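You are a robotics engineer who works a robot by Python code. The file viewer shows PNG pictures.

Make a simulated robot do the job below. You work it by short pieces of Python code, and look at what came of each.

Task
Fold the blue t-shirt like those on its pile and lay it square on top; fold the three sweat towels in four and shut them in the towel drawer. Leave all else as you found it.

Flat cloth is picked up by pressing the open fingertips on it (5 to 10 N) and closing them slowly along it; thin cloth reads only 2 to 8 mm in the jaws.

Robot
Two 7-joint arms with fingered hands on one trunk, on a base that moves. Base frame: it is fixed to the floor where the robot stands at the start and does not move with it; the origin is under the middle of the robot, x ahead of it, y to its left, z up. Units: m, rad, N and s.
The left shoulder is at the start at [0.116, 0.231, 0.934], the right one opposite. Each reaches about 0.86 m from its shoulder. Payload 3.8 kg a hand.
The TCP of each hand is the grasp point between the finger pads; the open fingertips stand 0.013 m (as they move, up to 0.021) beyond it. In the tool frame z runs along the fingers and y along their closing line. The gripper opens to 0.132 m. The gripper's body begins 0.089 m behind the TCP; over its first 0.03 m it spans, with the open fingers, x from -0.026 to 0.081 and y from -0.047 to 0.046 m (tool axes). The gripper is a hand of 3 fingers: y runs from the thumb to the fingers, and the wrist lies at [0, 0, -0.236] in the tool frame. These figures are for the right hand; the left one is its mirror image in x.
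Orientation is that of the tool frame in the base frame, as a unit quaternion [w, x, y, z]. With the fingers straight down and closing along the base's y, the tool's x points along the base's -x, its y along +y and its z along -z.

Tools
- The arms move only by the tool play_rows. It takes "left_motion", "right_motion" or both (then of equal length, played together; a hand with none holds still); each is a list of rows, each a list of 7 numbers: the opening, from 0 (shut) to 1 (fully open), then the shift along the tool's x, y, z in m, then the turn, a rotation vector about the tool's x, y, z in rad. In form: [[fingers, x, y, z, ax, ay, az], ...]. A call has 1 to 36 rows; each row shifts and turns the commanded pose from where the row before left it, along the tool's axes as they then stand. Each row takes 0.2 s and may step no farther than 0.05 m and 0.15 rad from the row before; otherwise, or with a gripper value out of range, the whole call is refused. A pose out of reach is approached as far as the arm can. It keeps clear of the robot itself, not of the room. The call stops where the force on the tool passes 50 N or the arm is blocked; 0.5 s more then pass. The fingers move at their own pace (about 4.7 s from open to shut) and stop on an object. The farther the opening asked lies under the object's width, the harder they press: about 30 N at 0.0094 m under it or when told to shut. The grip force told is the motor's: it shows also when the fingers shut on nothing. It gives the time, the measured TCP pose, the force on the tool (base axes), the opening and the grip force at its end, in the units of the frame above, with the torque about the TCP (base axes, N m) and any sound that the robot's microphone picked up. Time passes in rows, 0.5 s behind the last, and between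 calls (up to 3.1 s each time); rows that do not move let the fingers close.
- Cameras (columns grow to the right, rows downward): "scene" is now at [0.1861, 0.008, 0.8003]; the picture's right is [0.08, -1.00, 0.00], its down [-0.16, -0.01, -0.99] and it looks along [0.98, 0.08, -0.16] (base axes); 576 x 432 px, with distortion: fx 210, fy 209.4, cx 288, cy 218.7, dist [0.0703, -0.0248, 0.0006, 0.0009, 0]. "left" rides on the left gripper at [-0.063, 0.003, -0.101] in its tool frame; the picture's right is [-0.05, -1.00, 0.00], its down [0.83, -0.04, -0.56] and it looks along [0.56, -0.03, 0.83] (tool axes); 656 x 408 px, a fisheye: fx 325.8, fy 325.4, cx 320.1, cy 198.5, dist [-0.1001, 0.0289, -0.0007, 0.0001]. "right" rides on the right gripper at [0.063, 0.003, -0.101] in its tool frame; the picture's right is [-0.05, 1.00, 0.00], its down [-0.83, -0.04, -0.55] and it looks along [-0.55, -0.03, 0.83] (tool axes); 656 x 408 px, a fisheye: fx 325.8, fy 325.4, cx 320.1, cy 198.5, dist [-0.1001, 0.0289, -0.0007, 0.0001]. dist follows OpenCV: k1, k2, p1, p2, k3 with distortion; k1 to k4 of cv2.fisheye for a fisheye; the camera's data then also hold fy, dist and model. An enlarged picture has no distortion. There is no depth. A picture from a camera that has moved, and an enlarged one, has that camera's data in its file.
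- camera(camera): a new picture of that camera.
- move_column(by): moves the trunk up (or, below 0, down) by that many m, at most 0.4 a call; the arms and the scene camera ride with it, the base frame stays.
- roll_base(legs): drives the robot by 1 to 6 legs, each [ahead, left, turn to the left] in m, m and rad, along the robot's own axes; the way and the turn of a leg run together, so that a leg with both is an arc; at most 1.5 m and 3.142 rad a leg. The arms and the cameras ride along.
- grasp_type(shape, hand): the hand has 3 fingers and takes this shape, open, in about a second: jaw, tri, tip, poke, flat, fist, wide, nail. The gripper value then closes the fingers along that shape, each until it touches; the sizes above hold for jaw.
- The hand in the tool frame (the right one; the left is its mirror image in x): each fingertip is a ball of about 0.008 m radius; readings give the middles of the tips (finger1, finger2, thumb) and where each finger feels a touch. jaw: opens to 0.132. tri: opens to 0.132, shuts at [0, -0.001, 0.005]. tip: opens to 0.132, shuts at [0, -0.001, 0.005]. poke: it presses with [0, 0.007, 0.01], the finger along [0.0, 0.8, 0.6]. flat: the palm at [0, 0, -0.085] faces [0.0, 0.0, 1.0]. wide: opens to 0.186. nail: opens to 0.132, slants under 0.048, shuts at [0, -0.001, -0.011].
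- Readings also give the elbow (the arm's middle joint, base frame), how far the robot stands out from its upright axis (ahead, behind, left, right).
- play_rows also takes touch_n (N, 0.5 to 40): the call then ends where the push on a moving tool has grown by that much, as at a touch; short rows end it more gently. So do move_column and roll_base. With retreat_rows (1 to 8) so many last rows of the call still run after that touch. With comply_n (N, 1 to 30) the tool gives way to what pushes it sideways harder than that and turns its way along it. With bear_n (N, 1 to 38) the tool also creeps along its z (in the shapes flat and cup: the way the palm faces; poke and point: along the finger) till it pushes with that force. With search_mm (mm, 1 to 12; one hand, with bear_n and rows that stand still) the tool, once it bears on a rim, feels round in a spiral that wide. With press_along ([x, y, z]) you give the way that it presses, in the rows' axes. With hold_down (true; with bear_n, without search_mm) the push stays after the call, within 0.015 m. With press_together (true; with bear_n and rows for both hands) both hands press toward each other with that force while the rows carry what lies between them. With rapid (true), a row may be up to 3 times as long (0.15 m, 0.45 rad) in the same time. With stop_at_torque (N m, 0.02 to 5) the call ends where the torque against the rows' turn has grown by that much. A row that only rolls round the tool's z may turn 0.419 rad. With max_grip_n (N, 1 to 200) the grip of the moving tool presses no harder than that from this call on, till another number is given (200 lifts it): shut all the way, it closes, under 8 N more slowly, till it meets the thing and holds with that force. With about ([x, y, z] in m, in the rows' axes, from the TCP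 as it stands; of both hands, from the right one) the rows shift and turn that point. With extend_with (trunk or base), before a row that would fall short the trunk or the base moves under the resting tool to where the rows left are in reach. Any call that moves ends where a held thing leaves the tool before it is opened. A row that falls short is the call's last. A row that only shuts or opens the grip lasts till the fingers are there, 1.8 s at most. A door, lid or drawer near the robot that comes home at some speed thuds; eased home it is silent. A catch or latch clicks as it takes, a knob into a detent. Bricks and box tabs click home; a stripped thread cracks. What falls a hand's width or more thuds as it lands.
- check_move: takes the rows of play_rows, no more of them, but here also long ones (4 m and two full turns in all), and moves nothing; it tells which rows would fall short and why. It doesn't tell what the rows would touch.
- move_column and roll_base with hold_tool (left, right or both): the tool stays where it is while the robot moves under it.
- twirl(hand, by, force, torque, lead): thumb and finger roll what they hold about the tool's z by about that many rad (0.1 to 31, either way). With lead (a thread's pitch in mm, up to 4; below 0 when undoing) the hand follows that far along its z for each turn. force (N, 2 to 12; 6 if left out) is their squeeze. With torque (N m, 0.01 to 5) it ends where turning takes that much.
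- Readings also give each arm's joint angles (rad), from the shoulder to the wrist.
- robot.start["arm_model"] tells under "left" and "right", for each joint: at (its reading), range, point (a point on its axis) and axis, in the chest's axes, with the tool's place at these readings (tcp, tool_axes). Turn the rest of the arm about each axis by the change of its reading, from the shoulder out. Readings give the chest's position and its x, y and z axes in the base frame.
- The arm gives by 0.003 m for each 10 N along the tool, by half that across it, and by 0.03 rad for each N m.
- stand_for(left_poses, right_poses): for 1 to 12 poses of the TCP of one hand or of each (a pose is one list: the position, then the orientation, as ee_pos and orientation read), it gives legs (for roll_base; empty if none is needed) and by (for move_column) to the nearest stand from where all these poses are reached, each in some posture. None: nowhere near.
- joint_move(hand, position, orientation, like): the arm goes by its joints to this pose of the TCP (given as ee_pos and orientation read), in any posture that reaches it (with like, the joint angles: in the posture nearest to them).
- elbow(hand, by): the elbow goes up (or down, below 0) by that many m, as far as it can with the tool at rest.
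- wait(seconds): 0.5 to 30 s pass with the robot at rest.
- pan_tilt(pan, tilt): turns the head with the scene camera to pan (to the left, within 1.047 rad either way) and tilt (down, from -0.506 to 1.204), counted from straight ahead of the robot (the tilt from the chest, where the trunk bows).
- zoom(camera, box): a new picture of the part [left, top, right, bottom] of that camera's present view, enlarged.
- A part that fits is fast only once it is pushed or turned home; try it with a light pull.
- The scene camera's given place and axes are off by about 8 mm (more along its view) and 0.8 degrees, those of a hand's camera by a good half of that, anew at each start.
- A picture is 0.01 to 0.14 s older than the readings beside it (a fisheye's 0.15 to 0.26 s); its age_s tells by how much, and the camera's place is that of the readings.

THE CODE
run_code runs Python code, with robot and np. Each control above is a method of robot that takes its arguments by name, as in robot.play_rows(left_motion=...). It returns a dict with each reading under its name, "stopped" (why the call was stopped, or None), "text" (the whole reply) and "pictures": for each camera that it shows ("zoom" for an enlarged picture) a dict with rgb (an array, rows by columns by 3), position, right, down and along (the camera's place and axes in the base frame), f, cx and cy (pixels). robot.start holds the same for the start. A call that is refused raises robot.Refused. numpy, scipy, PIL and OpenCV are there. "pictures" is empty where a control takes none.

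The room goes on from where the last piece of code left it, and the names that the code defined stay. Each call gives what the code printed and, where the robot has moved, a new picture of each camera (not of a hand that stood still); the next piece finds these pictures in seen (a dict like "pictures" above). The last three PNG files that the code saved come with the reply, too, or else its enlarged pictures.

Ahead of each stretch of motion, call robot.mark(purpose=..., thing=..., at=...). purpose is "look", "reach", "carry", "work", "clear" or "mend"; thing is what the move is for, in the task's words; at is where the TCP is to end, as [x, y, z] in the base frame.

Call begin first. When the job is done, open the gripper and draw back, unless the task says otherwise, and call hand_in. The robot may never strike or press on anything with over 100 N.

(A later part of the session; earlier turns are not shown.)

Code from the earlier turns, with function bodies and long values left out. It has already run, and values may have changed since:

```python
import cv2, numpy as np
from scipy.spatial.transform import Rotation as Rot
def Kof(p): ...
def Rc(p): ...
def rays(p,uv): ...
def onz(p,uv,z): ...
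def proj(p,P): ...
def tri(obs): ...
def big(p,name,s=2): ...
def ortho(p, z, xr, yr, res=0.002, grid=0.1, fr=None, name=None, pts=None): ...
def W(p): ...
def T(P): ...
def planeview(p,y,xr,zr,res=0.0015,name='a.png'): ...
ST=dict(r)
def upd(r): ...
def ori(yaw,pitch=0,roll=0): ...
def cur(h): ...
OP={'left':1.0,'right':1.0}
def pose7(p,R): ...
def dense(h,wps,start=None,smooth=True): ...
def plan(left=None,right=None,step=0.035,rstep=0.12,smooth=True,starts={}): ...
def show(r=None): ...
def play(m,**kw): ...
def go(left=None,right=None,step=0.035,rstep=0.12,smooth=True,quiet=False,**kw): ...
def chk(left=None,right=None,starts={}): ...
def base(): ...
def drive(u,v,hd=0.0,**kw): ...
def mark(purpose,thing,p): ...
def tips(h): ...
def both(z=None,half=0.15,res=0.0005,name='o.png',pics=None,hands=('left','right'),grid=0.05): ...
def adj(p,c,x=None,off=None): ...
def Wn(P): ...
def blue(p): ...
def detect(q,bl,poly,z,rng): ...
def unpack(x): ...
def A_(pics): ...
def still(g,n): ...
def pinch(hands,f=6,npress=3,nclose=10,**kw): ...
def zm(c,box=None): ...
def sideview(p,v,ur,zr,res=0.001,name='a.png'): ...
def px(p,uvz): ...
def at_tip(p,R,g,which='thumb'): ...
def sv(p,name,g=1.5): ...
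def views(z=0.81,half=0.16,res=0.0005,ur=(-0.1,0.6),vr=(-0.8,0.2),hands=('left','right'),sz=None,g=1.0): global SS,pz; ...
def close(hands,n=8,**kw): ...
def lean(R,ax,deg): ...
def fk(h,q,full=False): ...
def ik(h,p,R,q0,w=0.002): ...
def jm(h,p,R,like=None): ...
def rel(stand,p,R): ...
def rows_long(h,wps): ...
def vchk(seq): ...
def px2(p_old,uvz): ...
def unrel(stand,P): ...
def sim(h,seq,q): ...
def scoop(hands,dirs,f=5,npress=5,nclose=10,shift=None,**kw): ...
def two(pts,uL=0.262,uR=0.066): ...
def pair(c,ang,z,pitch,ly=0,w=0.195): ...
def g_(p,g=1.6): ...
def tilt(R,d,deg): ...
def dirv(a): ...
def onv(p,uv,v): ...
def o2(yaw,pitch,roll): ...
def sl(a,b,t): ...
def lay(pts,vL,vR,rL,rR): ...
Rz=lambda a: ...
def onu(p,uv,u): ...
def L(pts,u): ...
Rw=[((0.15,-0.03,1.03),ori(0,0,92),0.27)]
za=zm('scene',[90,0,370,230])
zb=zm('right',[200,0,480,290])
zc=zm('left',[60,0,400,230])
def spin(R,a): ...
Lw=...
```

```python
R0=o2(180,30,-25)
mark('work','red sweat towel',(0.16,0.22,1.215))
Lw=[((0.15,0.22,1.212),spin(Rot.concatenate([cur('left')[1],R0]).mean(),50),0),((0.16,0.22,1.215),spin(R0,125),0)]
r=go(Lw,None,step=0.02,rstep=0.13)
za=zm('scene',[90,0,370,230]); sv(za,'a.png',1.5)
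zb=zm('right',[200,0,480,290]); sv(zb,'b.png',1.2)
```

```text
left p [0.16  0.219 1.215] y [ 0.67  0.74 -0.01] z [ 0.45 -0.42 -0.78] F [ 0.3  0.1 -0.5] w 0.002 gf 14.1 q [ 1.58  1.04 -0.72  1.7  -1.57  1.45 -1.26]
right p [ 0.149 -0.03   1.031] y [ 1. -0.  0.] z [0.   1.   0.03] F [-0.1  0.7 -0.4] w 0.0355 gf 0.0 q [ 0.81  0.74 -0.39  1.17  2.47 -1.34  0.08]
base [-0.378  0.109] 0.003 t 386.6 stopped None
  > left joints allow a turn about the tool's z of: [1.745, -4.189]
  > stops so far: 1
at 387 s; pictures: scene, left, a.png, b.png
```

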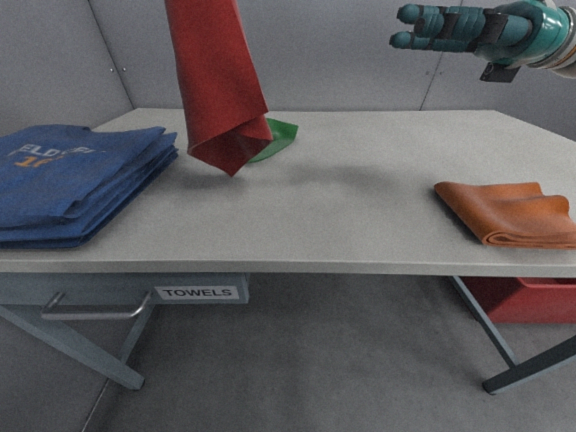

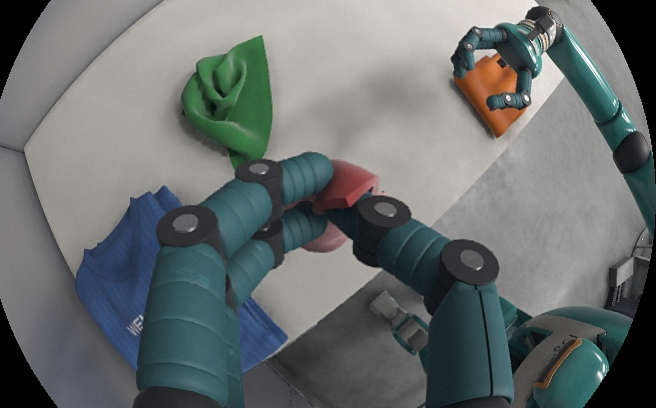

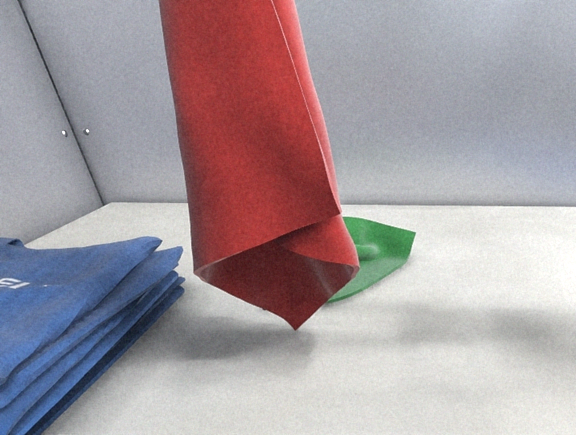

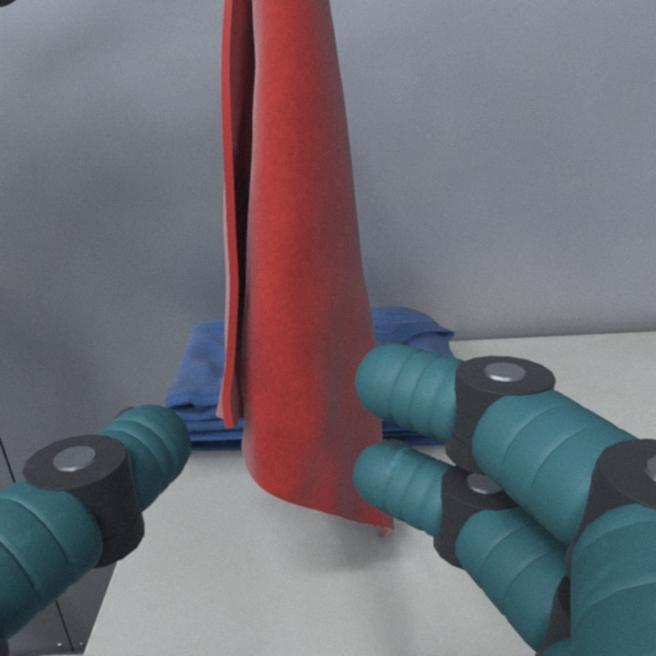

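```python
za=zm('scene',[170,30,310,190]); sv(za,'a.png',1.5)
zb=zm('right',[260,80,400,240]); sv(zb,'b.png',1.2)
zc=zm('left',[290,130,410,260]); sv(zc,'c.png',1.8)
```

```text
at 390 s; pictures: a.png, b.png, c.png
```

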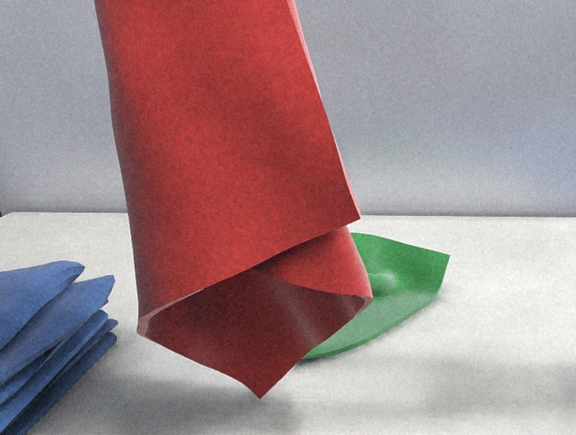

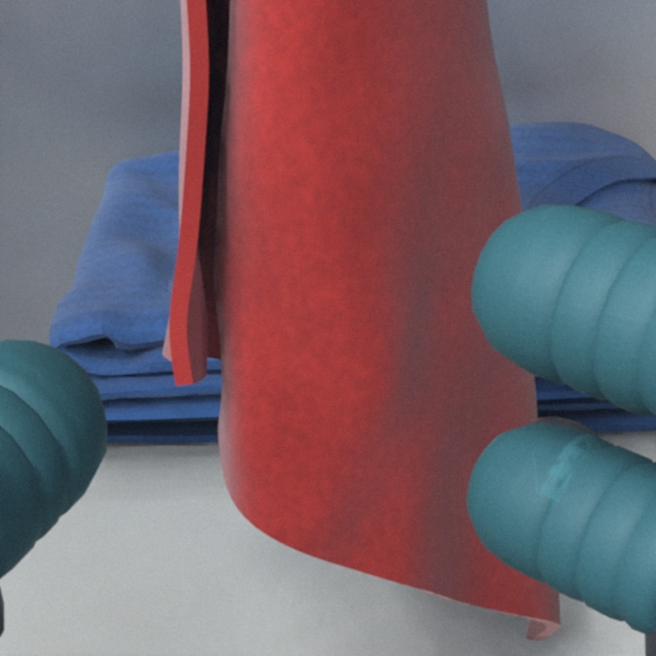

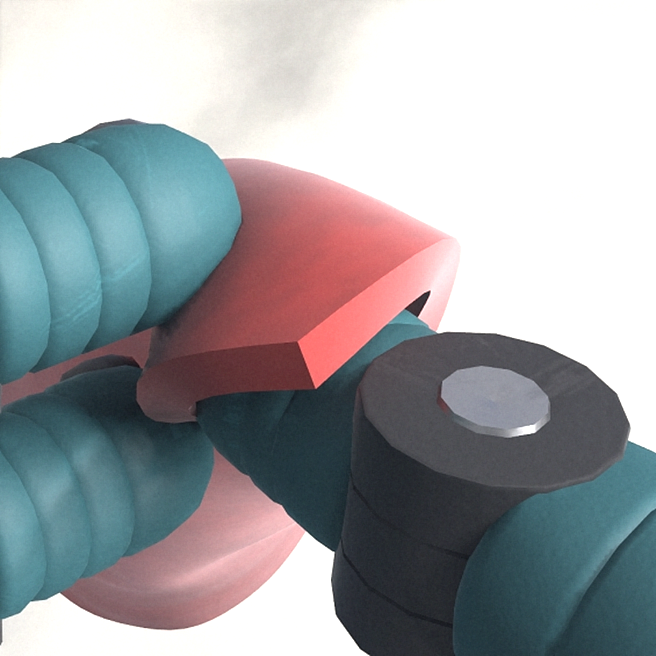

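```python
C2,e=tri([(za,(359,217)),(zb,(183,383))]); c2=np.ravel(T(C2)); print('C2',np.round(c2,3),e, np.linalg.norm(c2-cur('left')[0]))
def epi(p1,uv,p2,poly):
    best=None
    P=np.array(poly,float); 
    for i in range(len(P)-1):
        for t in np.linspace(0,1,30):
            q=P[i]+(P[i+1]-P[i])*t; X,e=tri([(p1,uv),(p2,q)]); s=np.abs(e).sum()
            if best is None or s<best[0]: best=(s,np.round(np.ravel(T(X)),3),np.round(q))
    return best
edge_r=[(183,383),(180,310),(190,200),(197,100),(197,0)]
for uv in [(345,178),(328,120),(305,50)]: print('edge',epi(za,uv,zb,edge_r))
low_r=[(222,440),(230,500),(260,530),(330,560),(430,590),(555,625)]
for uv in [(371,298),(340,293),(300,285),(260,398)]: print('low',epi(za,uv,zb,low_r))
for uv in [(300,245),(200,287),(140,320)]: print('wing low on u=',np.round(onu(za,uv,c2[0]),3))
```

```text
C2 [0.122 0.134 0.956] [array([2.3, 4.7]), array([ 1.1, -8.5])] 0.27500345216958777
edge (np.float64(0.2), array([0.122, 0.14 , 0.973]), array([181., 299.]))
edge (np.float64(0.9), array([0.126, 0.146, 0.994]), array([189., 208.]))
edge (np.float64(0.2), array([0.129, 0.153, 1.016]), array([197., 100.]))
low (np.float64(0.2), array([0.133, 0.132, 0.918]), array([240., 510.]))
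low (np.float64(0.9), array([0.129, 0.147, 0.922]), array([226., 467.]))
low (np.float64(20.0), array([0.128, 0.165, 0.924]), array([222., 440.]))
low (np.float64(0.1), array([0.202, 0.217, 0.822]), array([460., 598.]))
wing low on u= [0.122 0.162 0.946]
wing low on u= [0.122 0.212 0.927]
wing low on u= [0.122 0.245 0.911]
at 390 s; pictures: none, as the robot has not moved
```

```python
Rg=ori(0,0,84)
mark('reach','red sweat towel',(0.119,0.155,0.976))
Rw=[((0.122,0.06,0.99),Rg,0.16),((0.118,0.118,0.977),Rg,0.16)]
chk(None,Rw+[((0.13,0.19,0.975),Rg,0.16)])
r=go(None,Rw,step=0.022)
za=zm('scene',[190,30,350,170]); sv(za,'a.png',1.5)
zb=zm('right',[230,60,430,260]); sv(zb,'b.png',1.2)
print(tips('right'))
```

```text
6 every row is in reach
right fingertips at the last pose, as now bent (base frame): [[0.794, 0.146, 0.986], [0.794, 0.143, 0.962], [0.743, 0.158, 0.975]]
left p [0.16  0.22  1.215] y [ 0.67  0.74 -0.01] z [ 0.45 -0.42 -0.78] F [ 0.3 -0.  -0.2] w 0.002 gf 14.1 q [ 1.58  1.04 -0.72  1.7  -1.57  1.45 -1.26]
right p [0.117 0.119 0.977] y [1. 0. 0.] z [-0.    0.99 -0.1 ] F [-0.   0.7 -0.2] w 0.0222 gf 0.1 q [ 0.8   0.6  -0.59  1.41  2.22 -0.99  0.2 ]
base [-0.378  0.109] 0.003 t 392.4 stopped None
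  > right joints allow a turn about the tool's z of: [3.142, -3.316]
  > stops so far: 1
[[0.1355 0.1251 0.9891]
 [0.136  0.1222 0.9637]
 [0.0985 0.1228 0.9765]]
at 393 s; pictures: scene, right, a.png, b.png
```

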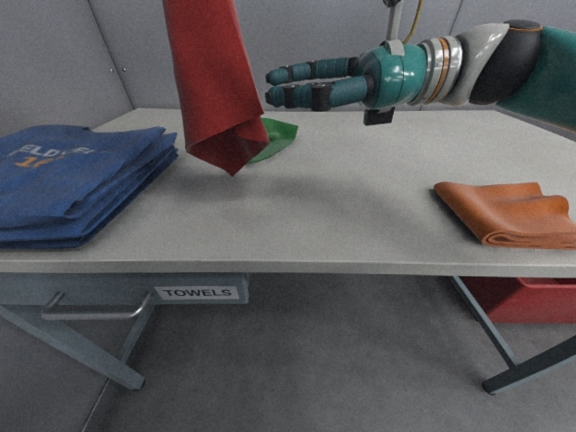

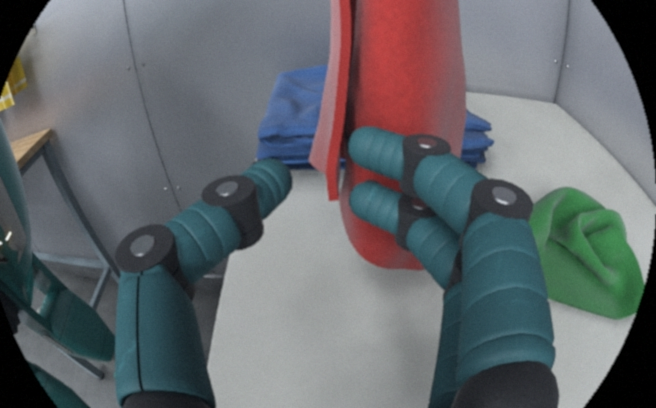

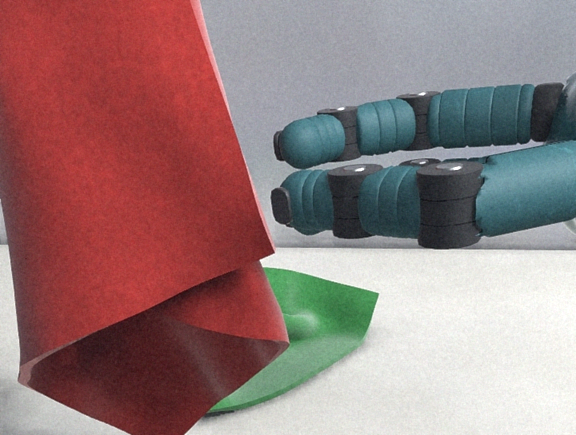

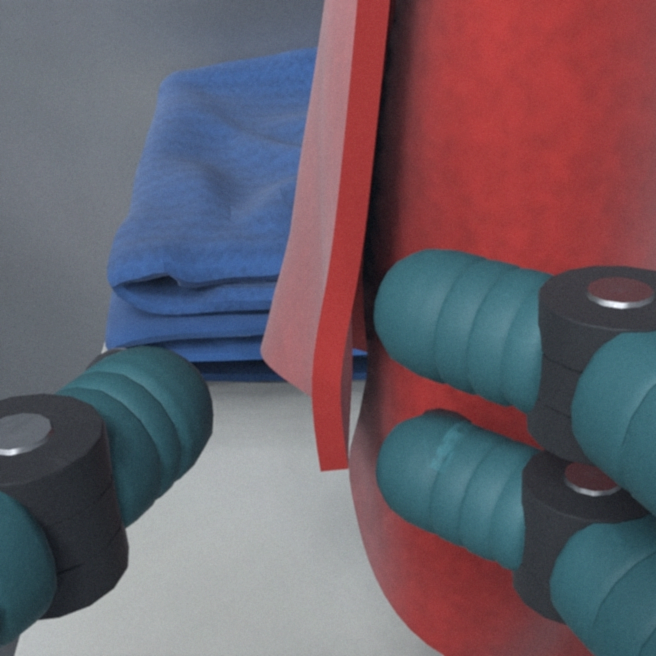

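```python
r=go(None,[((0.117,0.160,0.972),Rg,0.16)],step=0.014)
za=zm('scene',[170,30,330,170]); sv(za,'a.png',1.5)
zb=zm('right',[230,60,430,260]); sv(zb,'b.png',1.2)
```

```text
left p [0.16  0.22  1.215] y [ 0.67  0.74 -0.01] z [ 0.45 -0.42 -0.78] F [ 0.1  0.  -0.1] w 0.002 gf 13.9 q [ 1.58  1.04 -0.72  1.7  -1.57  1.45 -1.26]
right p [0.117 0.159 0.972] y [ 1.    0.   -0.01] z [-0.    0.99 -0.1 ] F [-0.1  0.6 -0.1] w 0.0222 gf 0.0 q [ 0.83  0.52 -0.63  1.38  2.17 -0.93  0.22]
base [-0.378  0.109] 0.003 t 393.9 stopped None
  > right joints allow a turn about the tool's z of: [3.142, -3.316]
  > stops so far: 1
at 394 s; pictures: scene, right, a.png, b.png
```

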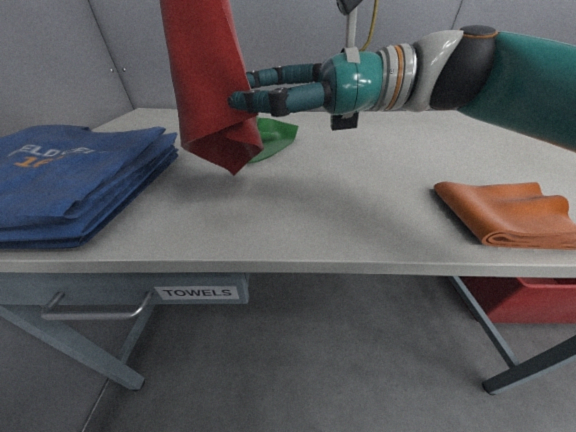

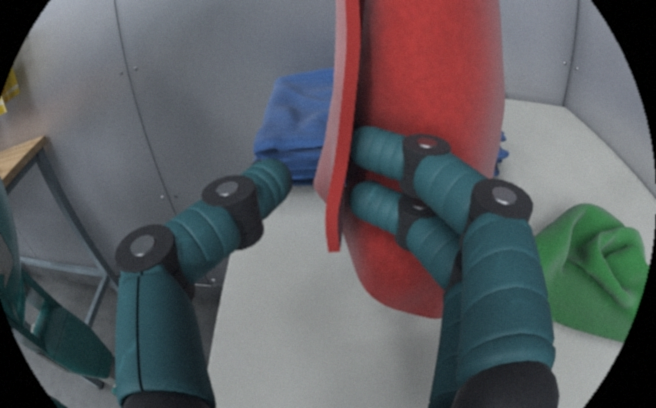

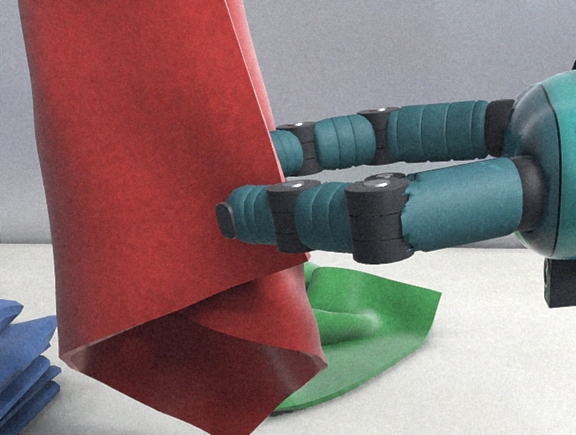

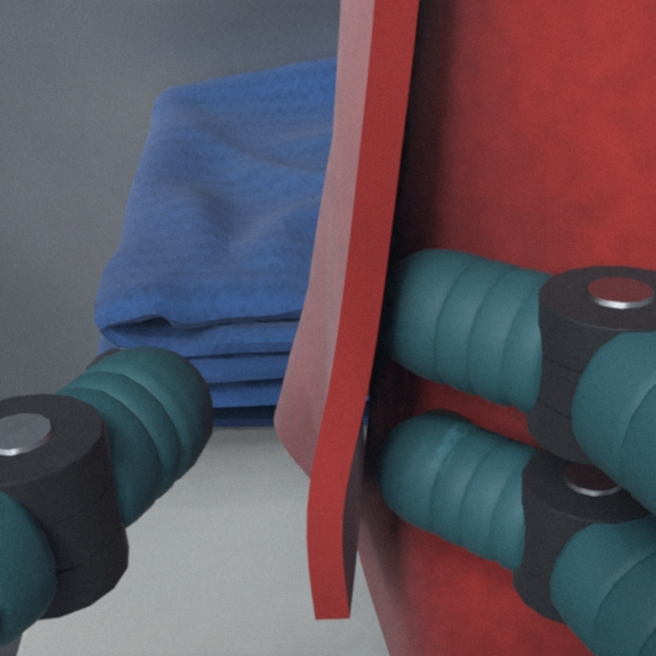

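```python
r=close(['right'],6,max_grip_n=14)
za=zm('scene',[170,30,330,170]); sv(za,'a.png',1.5)
zb=zm('right',[230,60,430,260]); sv(zb,'b.png',1.2)
```

```text
left p [0.16  0.219 1.215] y [ 0.67  0.74 -0.01] z [ 0.45 -0.42 -0.78] F [ 0.1 -0.2 -0.5] w 0.002 gf 13.8 q [ 1.58  1.04 -0.72  1.7  -1.57  1.45 -1.26]
right p [0.117 0.159 0.972] y [ 1.    0.   -0.01] z [-0.    0.99 -0.1 ] F [ 0.1  0.7 -0.2] w 0.0086 gf 13.7 q [ 0.84  0.52 -0.63  1.38  2.17 -0.93  0.22]
base [-0.378  0.109] 0.003 t 398.0 stopped None
  > left_mean force: [0.09, -0.09, -0.28]
  > right_mean force: [0.21, 0.69, -0.26]
  > right joints allow a turn about the tool's z of: [3.142, -3.316]
  > stops so far: 1
at 398 s; pictures: scene, right, a.png, b.png
```

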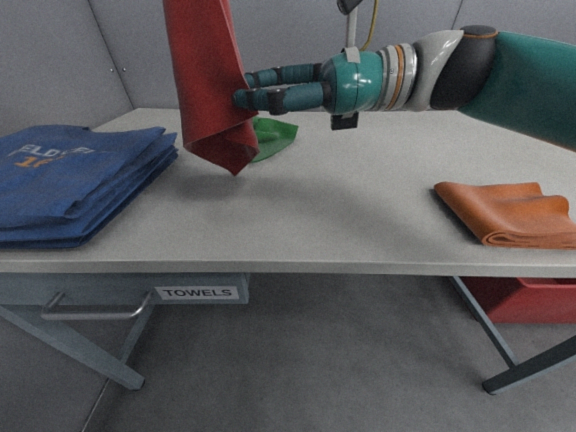

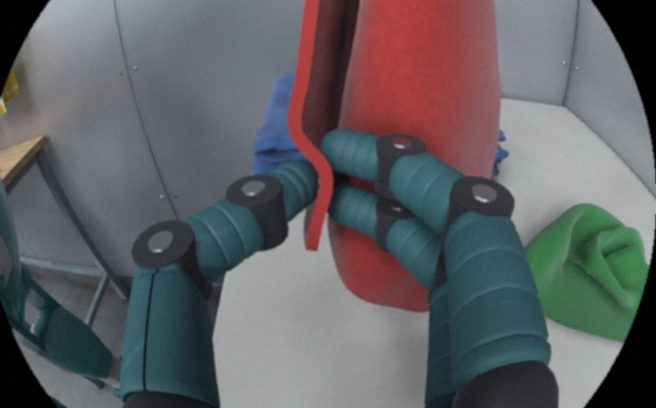

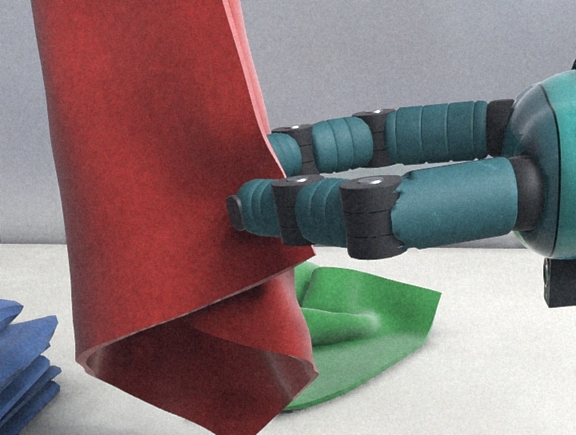

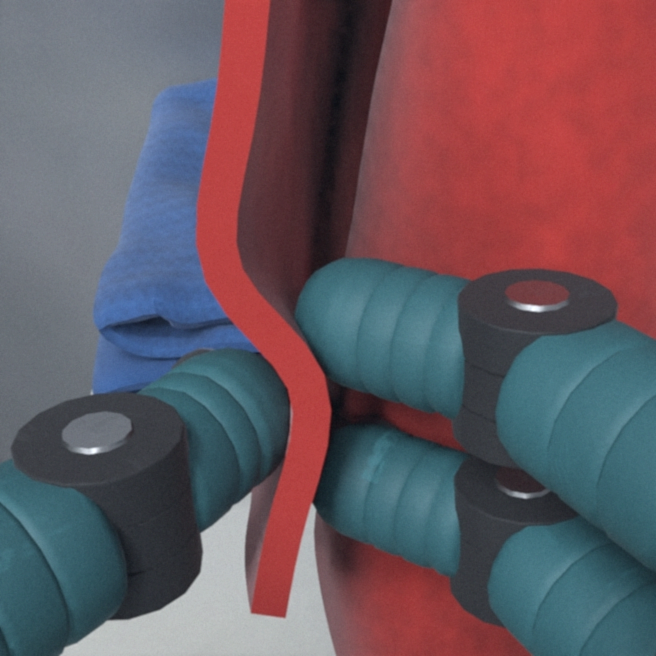

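```python
vL,vR=0.235,-0.013
Lw=[((0.14,0.225,1.215),spin(R0,85),0),((0.09,0.23,1.18),spin(o2(180,27,-33),40),0),((0.03,vL,1.13),o2(180,22,-42),0),((-0.01,vL,1.105),o2(180,20,-48),0)]
Rw=[((0.115,0.085,1.012),o2(0,3,64),0),((0.08,0.006,1.078),o2(0,12,46),0),((0.03,vR,1.125),o2(0,20,35),0),((-0.01,vR,1.105),o2(0,20,35),0)]
chk(Lw,Rw)
sim('left',[((*base()[0],0),p,R) for p,R,g in Lw],ST['left_joint angles']);
```

```text
18 every row is in reach
left fingertips at the last pose, as now bent (base frame): [[0.645, 0.235, 1.091], [0.634, 0.221, 1.107], [0.652, 0.226, 1.106]]
right fingertips at the last pose, as now bent (base frame): [[0.588, 0.001, 1.112], [0.586, -0.02, 1.1], [0.57, -0.006, 1.101]]
left [ 1.56  1.09 -0.7   1.78 -1.55  1.46 -0.52] err 0.000 0.00 elbow [-0.1   0.54  1.25]
left [ 1.38  1.23 -0.64  1.98 -1.42  1.28  0.28] err 0.000 0.00 elbow [-0.14  0.59  1.22]
left [ 1.15  1.43 -0.61  2.19 -1.24  1.01  0.9 ] err 0.000 0.00 elbow [-0.2   0.63  1.21]
left [ 0.94  1.53 -0.54  2.3  -1.13  0.84  0.8 ] err 0.000 0.00 elbow [-0.24  0.65  1.21]
at 399 s; pictures: scene
```

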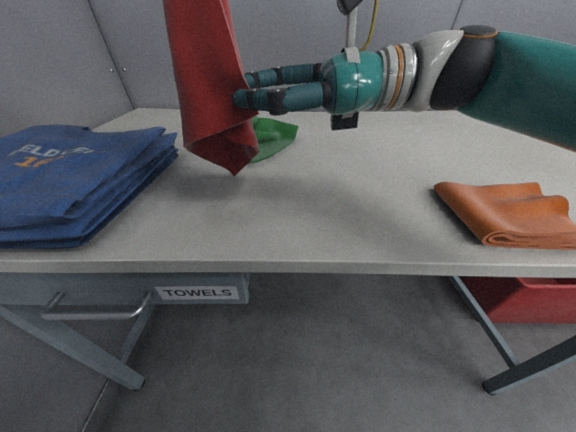

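```python
mark('work','red sweat towel',(-0.01,vL,1.105))
st=(-0.42,0.06,0)
Lw=[((0.105,0.195,1.215),spin(R0,85),0),((0.07,0.22,1.18),spin(o2(180,27,-33),40),0),((0.025,vL,1.13),o2(180,22,-42),0),((-0.01,vL,1.105),o2(180,20,-45),0)]
Rw=[((0.08,0.055,1.012),o2(0,3,64),0),((0.06,-0.004,1.078),o2(0,12,46),0),((0.025,vR,1.125),o2(0,20,35),0),((-0.01,vR,1.105),o2(0,20,33),0)]
more_L=[((-0.03,vL,1.045),o2(180,18,-45)),((0.14,vL,0.93),o2(180,15,-38)),((0.24,vL,0.905),o2(180,22,-33)),((0.075,vL,0.84),o2(180,40,-33)),((0.0,vL,0.87),o2(180,28,-33))]
more_R=[((-0.03,vR,1.045),o2(0,18,33)),((0.14,vR,0.93),o2(0,15,22)),((0.24,vR,0.905),o2(0,22,15)),((0.075,vR,0.84),o2(0,40,15)),((0.0,vR,0.87),o2(0,28,15))]
sim('left',[(st,w[0],w[1]) for w in Lw+more_L],ST['left_joint angles'])
sim('right',[(st,w[0],w[1]) for w in Rw+more_R],ST['right_joint angles']);
```

```text
left [ 1.54  1.12 -0.69  1.76 -1.53  1.45 -0.58] err 0.000 0.00 elbow [-0.15  0.5   1.25]
left [ 1.34  1.29 -0.63  1.89 -1.35  1.28  0.12] err 0.000 0.00 elbow [-0.2   0.55  1.23]
left [ 1.12  1.47 -0.63  2.01 -1.1   1.04  0.65] err 0.000 0.00 elbow [-0.25  0.59  1.22]
left [ 0.97  1.57 -0.59  2.12 -1.01  0.93  0.58] err 0.000 0.00 elbow [-0.29  0.6   1.22]
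left [ 0.84  1.58 -0.65  2.2  -1.07  0.81  0.54] err 0.000 0.00 elbow [-0.3   0.61  1.21]
left [ 1.09  1.05 -0.92  1.46 -1.29  1.01  0.35] err 0.000 0.00 elbow [-0.17  0.52  1.12]
left [ 1.23  0.8  -0.97  0.98 -1.36  1.    0.12] err 0.000 0.00 elbow [-0.12  0.45  1.11]
left [ 0.5   1.01 -0.65  1.91 -2.1   0.66  0.54] err 0.000 0.00 elbow [-0.28  0.55  1.02]
left [ 0.47  1.16 -0.6   2.15 -1.98  0.84  0.74] err 0.000 0.00 elbow [-0.3   0.58  1.06]
right [ 1.03  0.79 -0.72  1.57  1.99 -0.98  0.58] err 0.000 0.00 elbow [-0.15 -0.35  1.07]
right [ 1.2   1.04 -0.73  1.83  1.82 -1.11  0.86] err 0.000 0.00 elbow [-0.16 -0.39  1.15]
right [ 1.36  1.13 -0.74  2.05  1.67 -1.22  1.12] err 0.000 0.00 elbow [-0.16 -0.4   1.2 ]
right [ 1.33  1.17 -0.75  2.2   1.62 -1.21  1.24] err 0.000 0.00 elbow [-0.17 -0.41  1.2 ]
right [ 1.21  1.17 -0.8   2.29  1.5  -1.14  1.28] err 0.000 0.00 elbow [-0.18 -0.42  1.17]
right [ 1.29  0.8  -1.03  1.53  1.39 -1.17  0.89] err 0.000 0.00 elbow [-0.11 -0.33  1.13]
right [ 1.39  0.57 -1.11  1.06  1.3  -1.09  0.69] err 0.000 0.00 elbow [-0.09 -0.25  1.13]
right [ 0.85  0.76 -1.02  2.    0.41 -1.17  1.27] err 0.000 0.00 elbow [-0.19 -0.35  1.01]
right [ 0.89  0.81 -0.98  2.21  0.68 -1.4   1.35] err 0.000 0.00 elbow [-0.18 -0.36  1.03]
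at 399 s; pictures: none, as the robot has not moved
```

```python
r=drive(-0.42,0.06,0.0)
chk(Lw,Rw)
r=go(Lw,Rw,step=0.022,rstep=0.11)
print(T(ST['left_elbow']))
za=zm('scene',[60,0,460,300]); sv(za,'a.png',1.5)
```

```text
left p [0.118 0.17  1.216] y [ 0.67  0.74 -0.01] z [ 0.45 -0.42 -0.78] F [ 0.2 -0.5 -0.7] w 0.002 gf 13.7 q [ 1.58  1.04 -0.72  1.7  -1.57  1.45 -1.26]
right p [0.075 0.11  0.972] y [ 1. -0. -0.] z [ 0.    0.99 -0.1 ] F [0.1 1.1 0.2] w 0.0086 gf 14.2 q [ 0.84  0.52 -0.63  1.38  2.17 -0.93  0.22]
base [-0.422  0.058] 0.001 t 400.0 stopped None
  > stops so far: 1
18 every row is in reach
left fingertips at the last pose, as now bent (base frame): [[0.645, 0.236, 1.091], [0.634, 0.221, 1.106], [0.652, 0.227, 1.105]]
right fingertips at the last pose, as now bent (base frame): [[0.589, 0.001, 1.111], [0.587, -0.02, 1.1], [0.571, -0.006, 1.1]]
left p [-0.01   0.236  1.104] y [-0.94 -0.   -0.34] z [ 0.24 -0.71 -0.66] F [ 0.2 -0.3  0.1] w 0.0016 gf 14.3 q [ 0.88  1.51 -0.46  2.12 -1.07  0.99  0.62]
right p [-0.009 -0.012  1.105] y [ 0.94 -0.    0.34] z [ 0.29  0.54 -0.79] F [-0.1  1.1 -0.3] w 0.0082 gf 14.2 q [ 1.37  1.2  -0.8   2.2   1.63 -1.17  1.24]
base [-0.422  0.058] 0.001 t 405.7 stopped None
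  > left joints allow a turn about the tool's z of: [3.84, -2.443]
  > right joints allow a turn about the tool's z of: [1.745, -4.189]
  > stops so far: 1
[-0.2829  0.6024  1.1989]
at 406 s; pictures: scene, right, left, a.png
```

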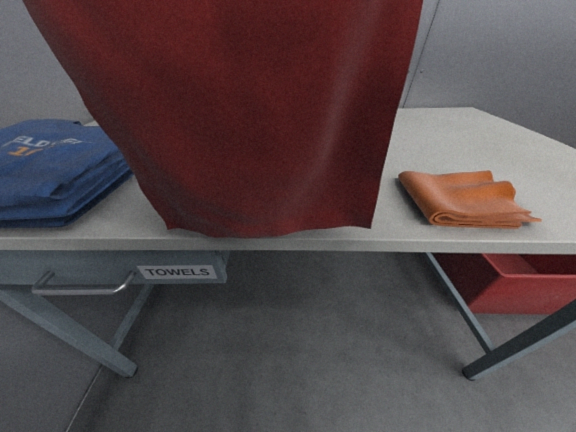

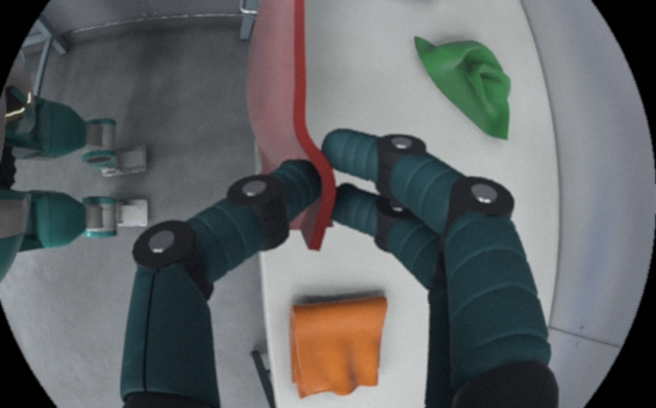

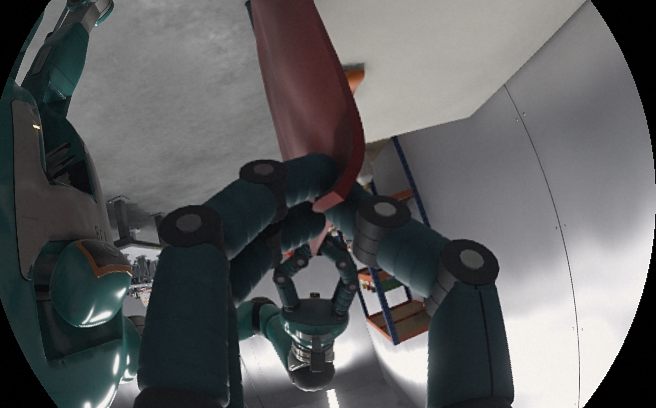

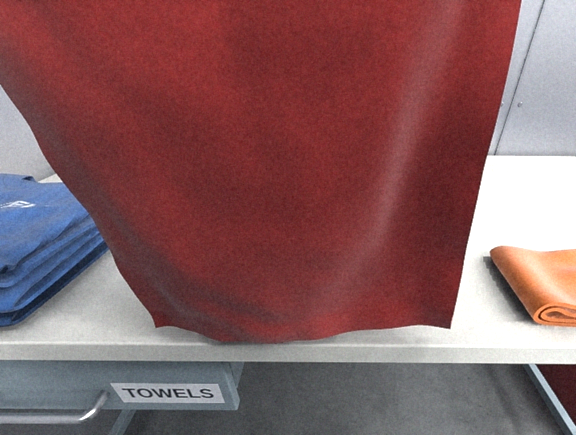

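```python
vL,vR=0.234,-0.012
mark('work','red sweat towel',(0.255,vL,0.897))
Lw,Rw=lay([(-0.045,1.04,18),(0.03,0.98,15),(0.14,0.925,13),(0.255,0.897,22)],vL,vR,[-45,-42,-38,-33],[33,28,22,15])
Lw=[(p,R,0) for p,R in Lw]; Rw=[(p,R,0) for p,R in Rw]
t=robot.check_move(**plan(Lw,Rw,0.045,0.14))['text']; print(t[:200])
if t.startswith('every'):
    r=go(Lw,Rw,step=0.022)
    views(ur=(-0.1,0.45),vr=(-0.25,0.45),hands=())
    za=zm('scene',[130,90,400,270]); sv(za,'a.png',1.4)
    zb=zm('left',[250,110,410,270]); sv(zb,'b.png',1.8)
```

```text
every row is in reach
left fingertips at the last pose, as now bent (base frame): [[0.901, 0.163, 0.886], [0.888, 0.144, 0.895], [0.905, 0.152, 0.897]]
right fingertips at the last pose, as now bent (
left p [0.254 0.234 0.896] y [-0.93  0.   -0.37] z [ 0.31 -0.54 -0.78] F [0.2 0.1 0.1] w 0.0016 gf 14.4 q [ 1.22  0.69 -0.85  0.83 -1.44  1.07  0.04]
right p [ 0.254 -0.011  0.897] y [0.93 0.   0.37] z [ 0.36  0.26 -0.9 ] F [ 0.2  0.9 -0.3] w 0.0082 gf 14.0 q [ 1.41  0.52 -1.13  0.93  1.34 -1.06  0.61]
base [-0.422  0.058] 0.001 t 410.2 stopped None
  > left joints allow a turn about the tool's z of: [2.967, -2.967]
  > right joints allow a turn about the tool's z of: [2.443, -3.491]
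  > stops so far: 1
at 411 s; pictures: scene, right, left, o1.png, a.png, b.png
```

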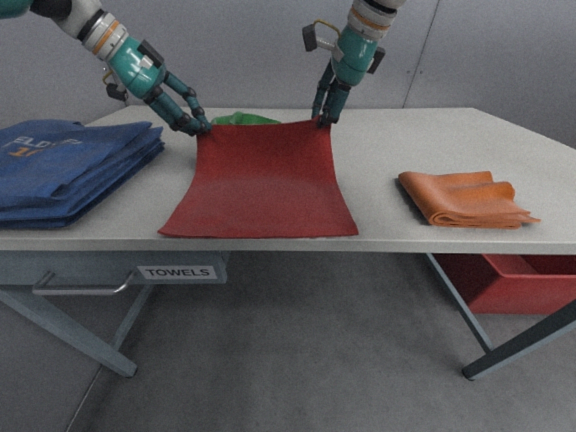

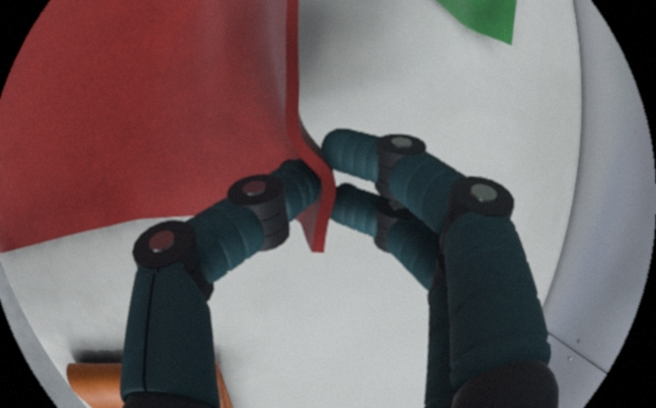

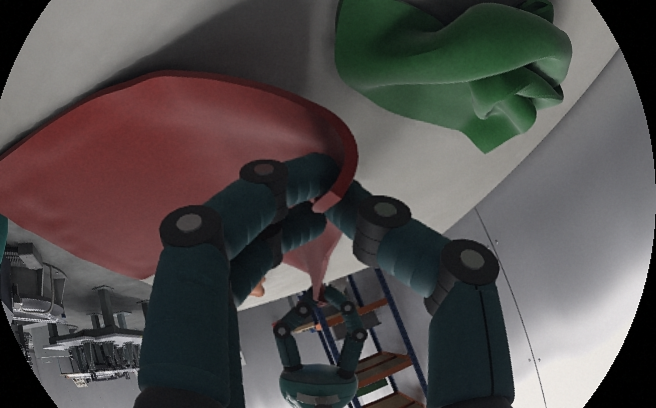

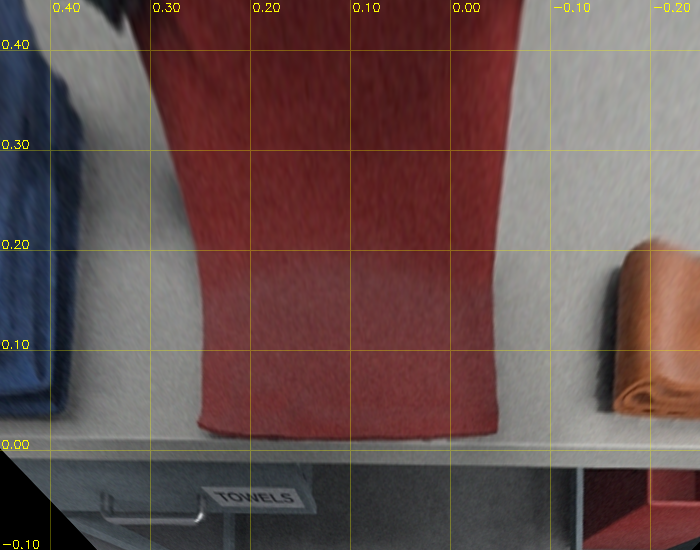

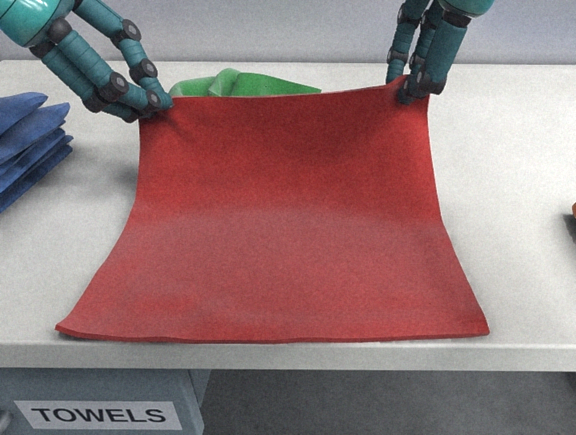

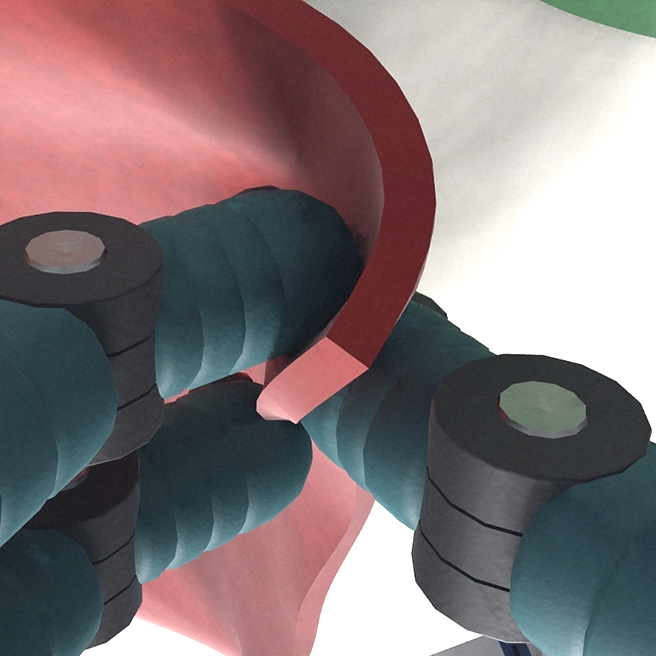

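```python
Lw=[((0.17,0.230,0.925),o2(180,26,-33),0),((0.09,0.227,0.885),o2(180,35,-33),0),((0.030,0.226,0.837),o2(180,44,-31),0)]
Rw=[((0.172,-0.017,0.918),o2(0,26,15),0),((0.095,-0.020,0.880),o2(0,35,15),0),((0.036,-0.021,0.832),o2(0,44,15),0)]
t=robot.check_move(**plan(Lw+[((-0.02,0.226,0.84),None,0.2)],Rw+[((-0.02,-0.02,0.835),None,0.2)],0.045,0.14))['text']; print(t[:200])
if t.startswith('every'):
    mark('work','red sweat towel',Lw[-1][0])
    r=go(Lw,Rw,step=0.02)
    print(T(ST['left_elbow']))
    views(ur=(-0.1,0.35),vr=(-0.25,0.45),hands=())
    za=zm('scene',[130,110,400,290]); sv(za,'a.png',1.4)
    print(tips('left'),tips('right'))
```

```text
every row is in reach
left fingertips at the last pose, as now bent (base frame): [[0.639, 0.23, 0.83], [0.624, 0.212, 0.835], [0.638, 0.22, 0.842]]
right fingertips at the last pose, as now bent (bas
left p [0.031 0.226 0.837] y [-0.72 -0.01 -0.7 ] z [ 0.6  -0.52 -0.61] F [ 0.3 -0.   0.3] w 0.0016 gf 14.0 q [ 0.44  1.1  -0.77  2.1  -2.5   0.58  0.92]
right p [ 0.036 -0.022  0.831] y [ 0.72 -0.    0.69] z [ 0.67  0.26 -0.7 ] F [ 0.2  0.6 -0.3] w 0.0062 gf 13.7 q [ 0.95  0.88 -1.31  2.14  0.22 -1.14  1.59]
base [-0.422  0.058] 0.001 t 414.3 stopped None
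  > left joints allow a turn about the tool's z of: [4.363, -3.316]
  > right joints allow a turn about the tool's z of: [2.793, -5.934]
  > stops so far: 1
[-0.3032  0.5715  1.0341]
[[0.0334 0.2343 0.8279]
 [0.0235 0.2119 0.8335]
 [0.0352 0.2247 0.8391]] [[ 0.0427 -0.0091  0.8363]
 [ 0.0474 -0.032   0.8324]
 [ 0.0327 -0.0212  0.8247]]
at 414 s; pictures: scene, right, left, o1.png, a.png
```

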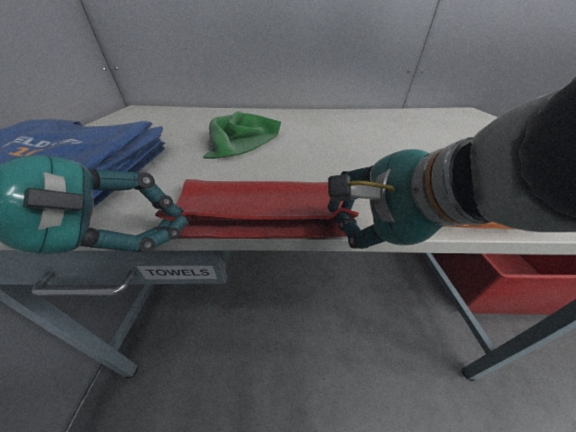

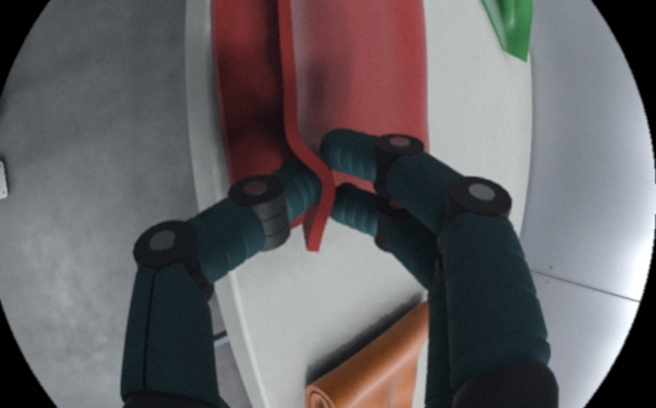

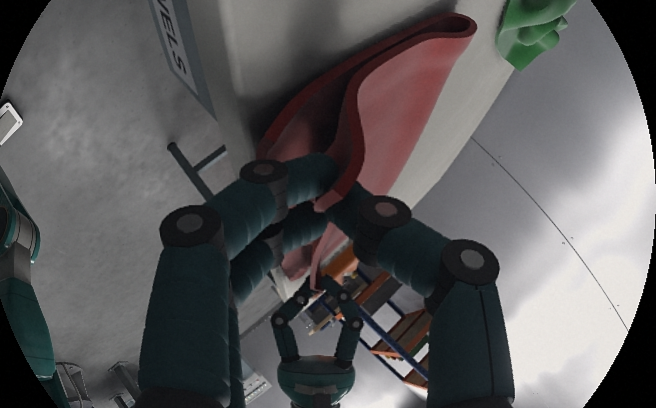

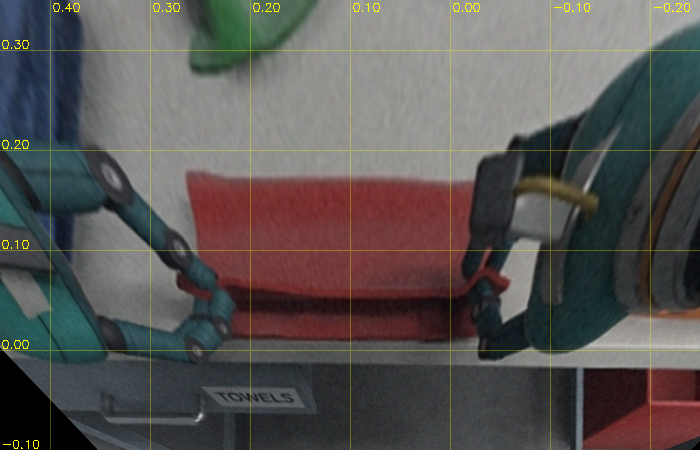

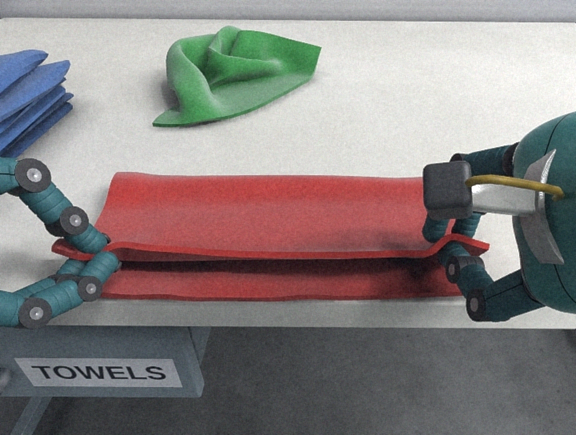

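```python
b0=(*base()[0],0)
for P,R in [((0.10,0.41,0.98),o2(180,25,-10)),((0.14,0.40,1.0),o2(180,25,-5))]:
    sim('left',[(b0,(-0.02,0.226,0.842),o2(180,42,-31)),(b0,(-0.025,0.25,0.89),o2(180,32,-28)),(b0,(0.02,0.32,0.96),o2(180,27,-18)),(b0,P,R)],ST['left_joint angles'])
for st in [(-0.31,0.07,0),(-0.30,0.08,0),(-0.32,0.06,8)]:
    print(st)
    sim('right',[(st,(0.08,0.1,0.92),ori(50,5,5)),(st,(0.09,0.238,0.812),ori(90,0,-6)),(st,(0.09,0.1,0.91),ori(90,0,15)),(st,(0.09,-0.04,0.847),ori(90,0,60))],ST['right_joint angles'])
```

```text
left [ 0.33  1.15 -0.72  2.26 -2.57  0.64  0.99] err 0.000 0.00 elbow [-0.33  0.58  1.04]
left [ 0.48  1.32 -0.67  2.33 -2.19  0.79  0.99] err 0.000 0.00 elbow [-0.31  0.6   1.1 ]
left [ 0.69  1.46 -0.58  2.2  -1.81  1.03  0.86] err 0.000 0.00 elbow [-0.29  0.61  1.16]
left [ 0.86  1.39 -0.61  1.81 -1.72  1.21  0.57] err 0.000 0.00 elbow [-0.26  0.59  1.16]
left [ 0.33  1.15 -0.72  2.26 -2.57  0.64  0.99] err 0.000 0.00 elbow [-0.33  0.58  1.04]
left [ 0.48  1.32 -0.67  2.33 -2.19  0.79  0.99] err 0.000 0.00 elbow [-0.31  0.6   1.1 ]
left [ 0.69  1.46 -0.58  2.2  -1.81  1.03  0.86] err 0.000 0.00 elbow [-0.29  0.61  1.16]
left [ 1.04  1.27 -0.7   1.69 -1.82  1.34  0.6 ] err 0.000 0.00 elbow [-0.22  0.57  1.16]
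(-0.31, 0.07, 0)
right [ 1.39  0.5  -1.13  1.84  1.28 -1.62  0.68] err 0.000 0.00 elbow [ 0.03 -0.22  1.12]
right [ 1.49 -0.14 -1.31  0.88  1.26 -1.52 -0.26] err 0.000 0.00 elbow [-0.01 -0.01  1.1 ]
right [ 1.27  0.56 -1.04  1.81  1.33 -1.49 -0.16] err 0.000 0.00 elbow [ 0.01 -0.25  1.09]
right [ 0.41  0.74 -0.38  1.72  1.74 -1.21 -1.21] err 0.000 0.00 elbow [-0.18 -0.37  0.95]
(-0.3, 0.08, 0)
right [ 1.38  0.53 -1.14  1.9   1.28 -1.61  0.71] err 0.000 0.00 elbow [ 0.04 -0.22  1.12]
right [ 1.48 -0.09 -1.34  1.    1.27 -1.53 -0.2 ] err 0.000 0.00 elbow [ 0.   -0.02  1.1 ]
right [ 1.27  0.6  -1.06  1.87  1.34 -1.47 -0.14] err 0.000 0.00 elbow [ 0.02 -0.25  1.1 ]
right [ 0.38  0.78 -0.37  1.75  1.77 -1.19 -1.22] err 0.000 0.00 elbow [-0.18 -0.37  0.96]
(-0.32, 0.06, 8)
right [ 1.36  0.63 -1.12  1.9   1.29 -1.61  0.77] err 0.000 0.00 elbow [ 0.05 -0.22  1.13]
right [ 1.46 -0.   -1.31  0.97  1.28 -1.53 -0.18] err 0.000 0.00 elbow [ 0.01 -0.02  1.1 ]
right [ 1.23  0.7  -1.03  1.88  1.34 -1.46 -0.08] err 0.000 0.00 elbow [ 0.04 -0.25  1.1 ]
right [ 0.26  0.81 -0.27  1.81  1.75 -1.14 -1.18] err 0.000 0.00 elbow [-0.17 -0.39  0.96]
at 414 s; pictures: none, as the robot has not moved
```

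```python
mark('clear','red sweat towel',(0.14,0.40,1.0))
pL,RL=cur('left'); pR,RR=cur('right')
dl=RL.inv().apply([-0.001,0,0.0008]); dr=RR.inv().apply([-0.001,0,0.0006])
m1={'left_motion':[[0.17,*map(float,dl),0,0,0]]*4,'right_motion':[[0.17,*map(float,dr),0,0,0]]*4}
st={'left':(pL+np.array([-0.004,0,0.0032]),RL),'right':(pR+np.array([-0.004,0,0.0024]),RR)}
OP['left']=OP['right']=0.17
Lw=[((-0.015,0.228,0.840),None,0.17),((-0.03,0.25,0.89),o2(180,32,-28),0.17),((0.02,0.32,0.96),o2(180,27,-18),0.17),((0.14,0.40,1.0),o2(180,25,-5),0.17)]
Rw=[((-0.015,-0.020,0.834),None,0.17),((-0.035,-0.01,0.875),o2(5,30,15),0.17),((-0.035,0.05,0.915),o2(35,15,10),0.24),((-0.033,0.15,0.91),o2(72,3,0),0.24)]
m2=plan(Lw,Rw,0.025,0.12,True,st)
m={k:m1[k]+m2[k] for k in m1}
t=robot.check_move(**m)['text']; print(len(m['left_motion']),t[:300])
if t.startswith('every'):
    r=play(m); show(r); print(T(ST['left_elbow']))
    za=zm('scene',[130,110,400,290]); sv(za,'a.png',1.4)
```

```text
19 every row is in reach
left fingertips at the last pose, as now bent (base frame): [[0.836, 0.357, 0.994], [0.827, 0.334, 0.993], [0.841, 0.343, 1.0]]
right fingertips at the last pose, as now bent (base frame): [[0.595, 0.167, 0.905], [0.615, 0.155, 0.906], [0.596, 0.148, 0.907]]
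left p [0.141 0.399 1.   ] y [-0.91 -0.   -0.42] z [ 0.42 -0.09 -0.9 ] F [0.3 0.3 0.2] w 0.0234 gf 0.0 q [ 1.08  1.28 -0.74  1.69 -1.8   1.32  0.61]
right p [-0.034  0.151  0.909] y [0.3  0.95 0.01] z [ 0.05 -0.01 -1.  ] F [-0.3  0.   0. ] w 0.032 gf 0.0 q [ 1.61  0.3  -1.34  1.56  1.43 -1.51  0.32]
base [-0.422  0.058] 0.001 t 418.6 stopped None
  > left joints allow a turn about the tool's z of: [3.491, -2.443]
  > right joints allow a turn about the tool's z of: [2.793, -3.316]
  > stops so far: 1
[-0.2152  0.5668  1.1699]
at 419 s; pictures: scene, right, left, a.png
```

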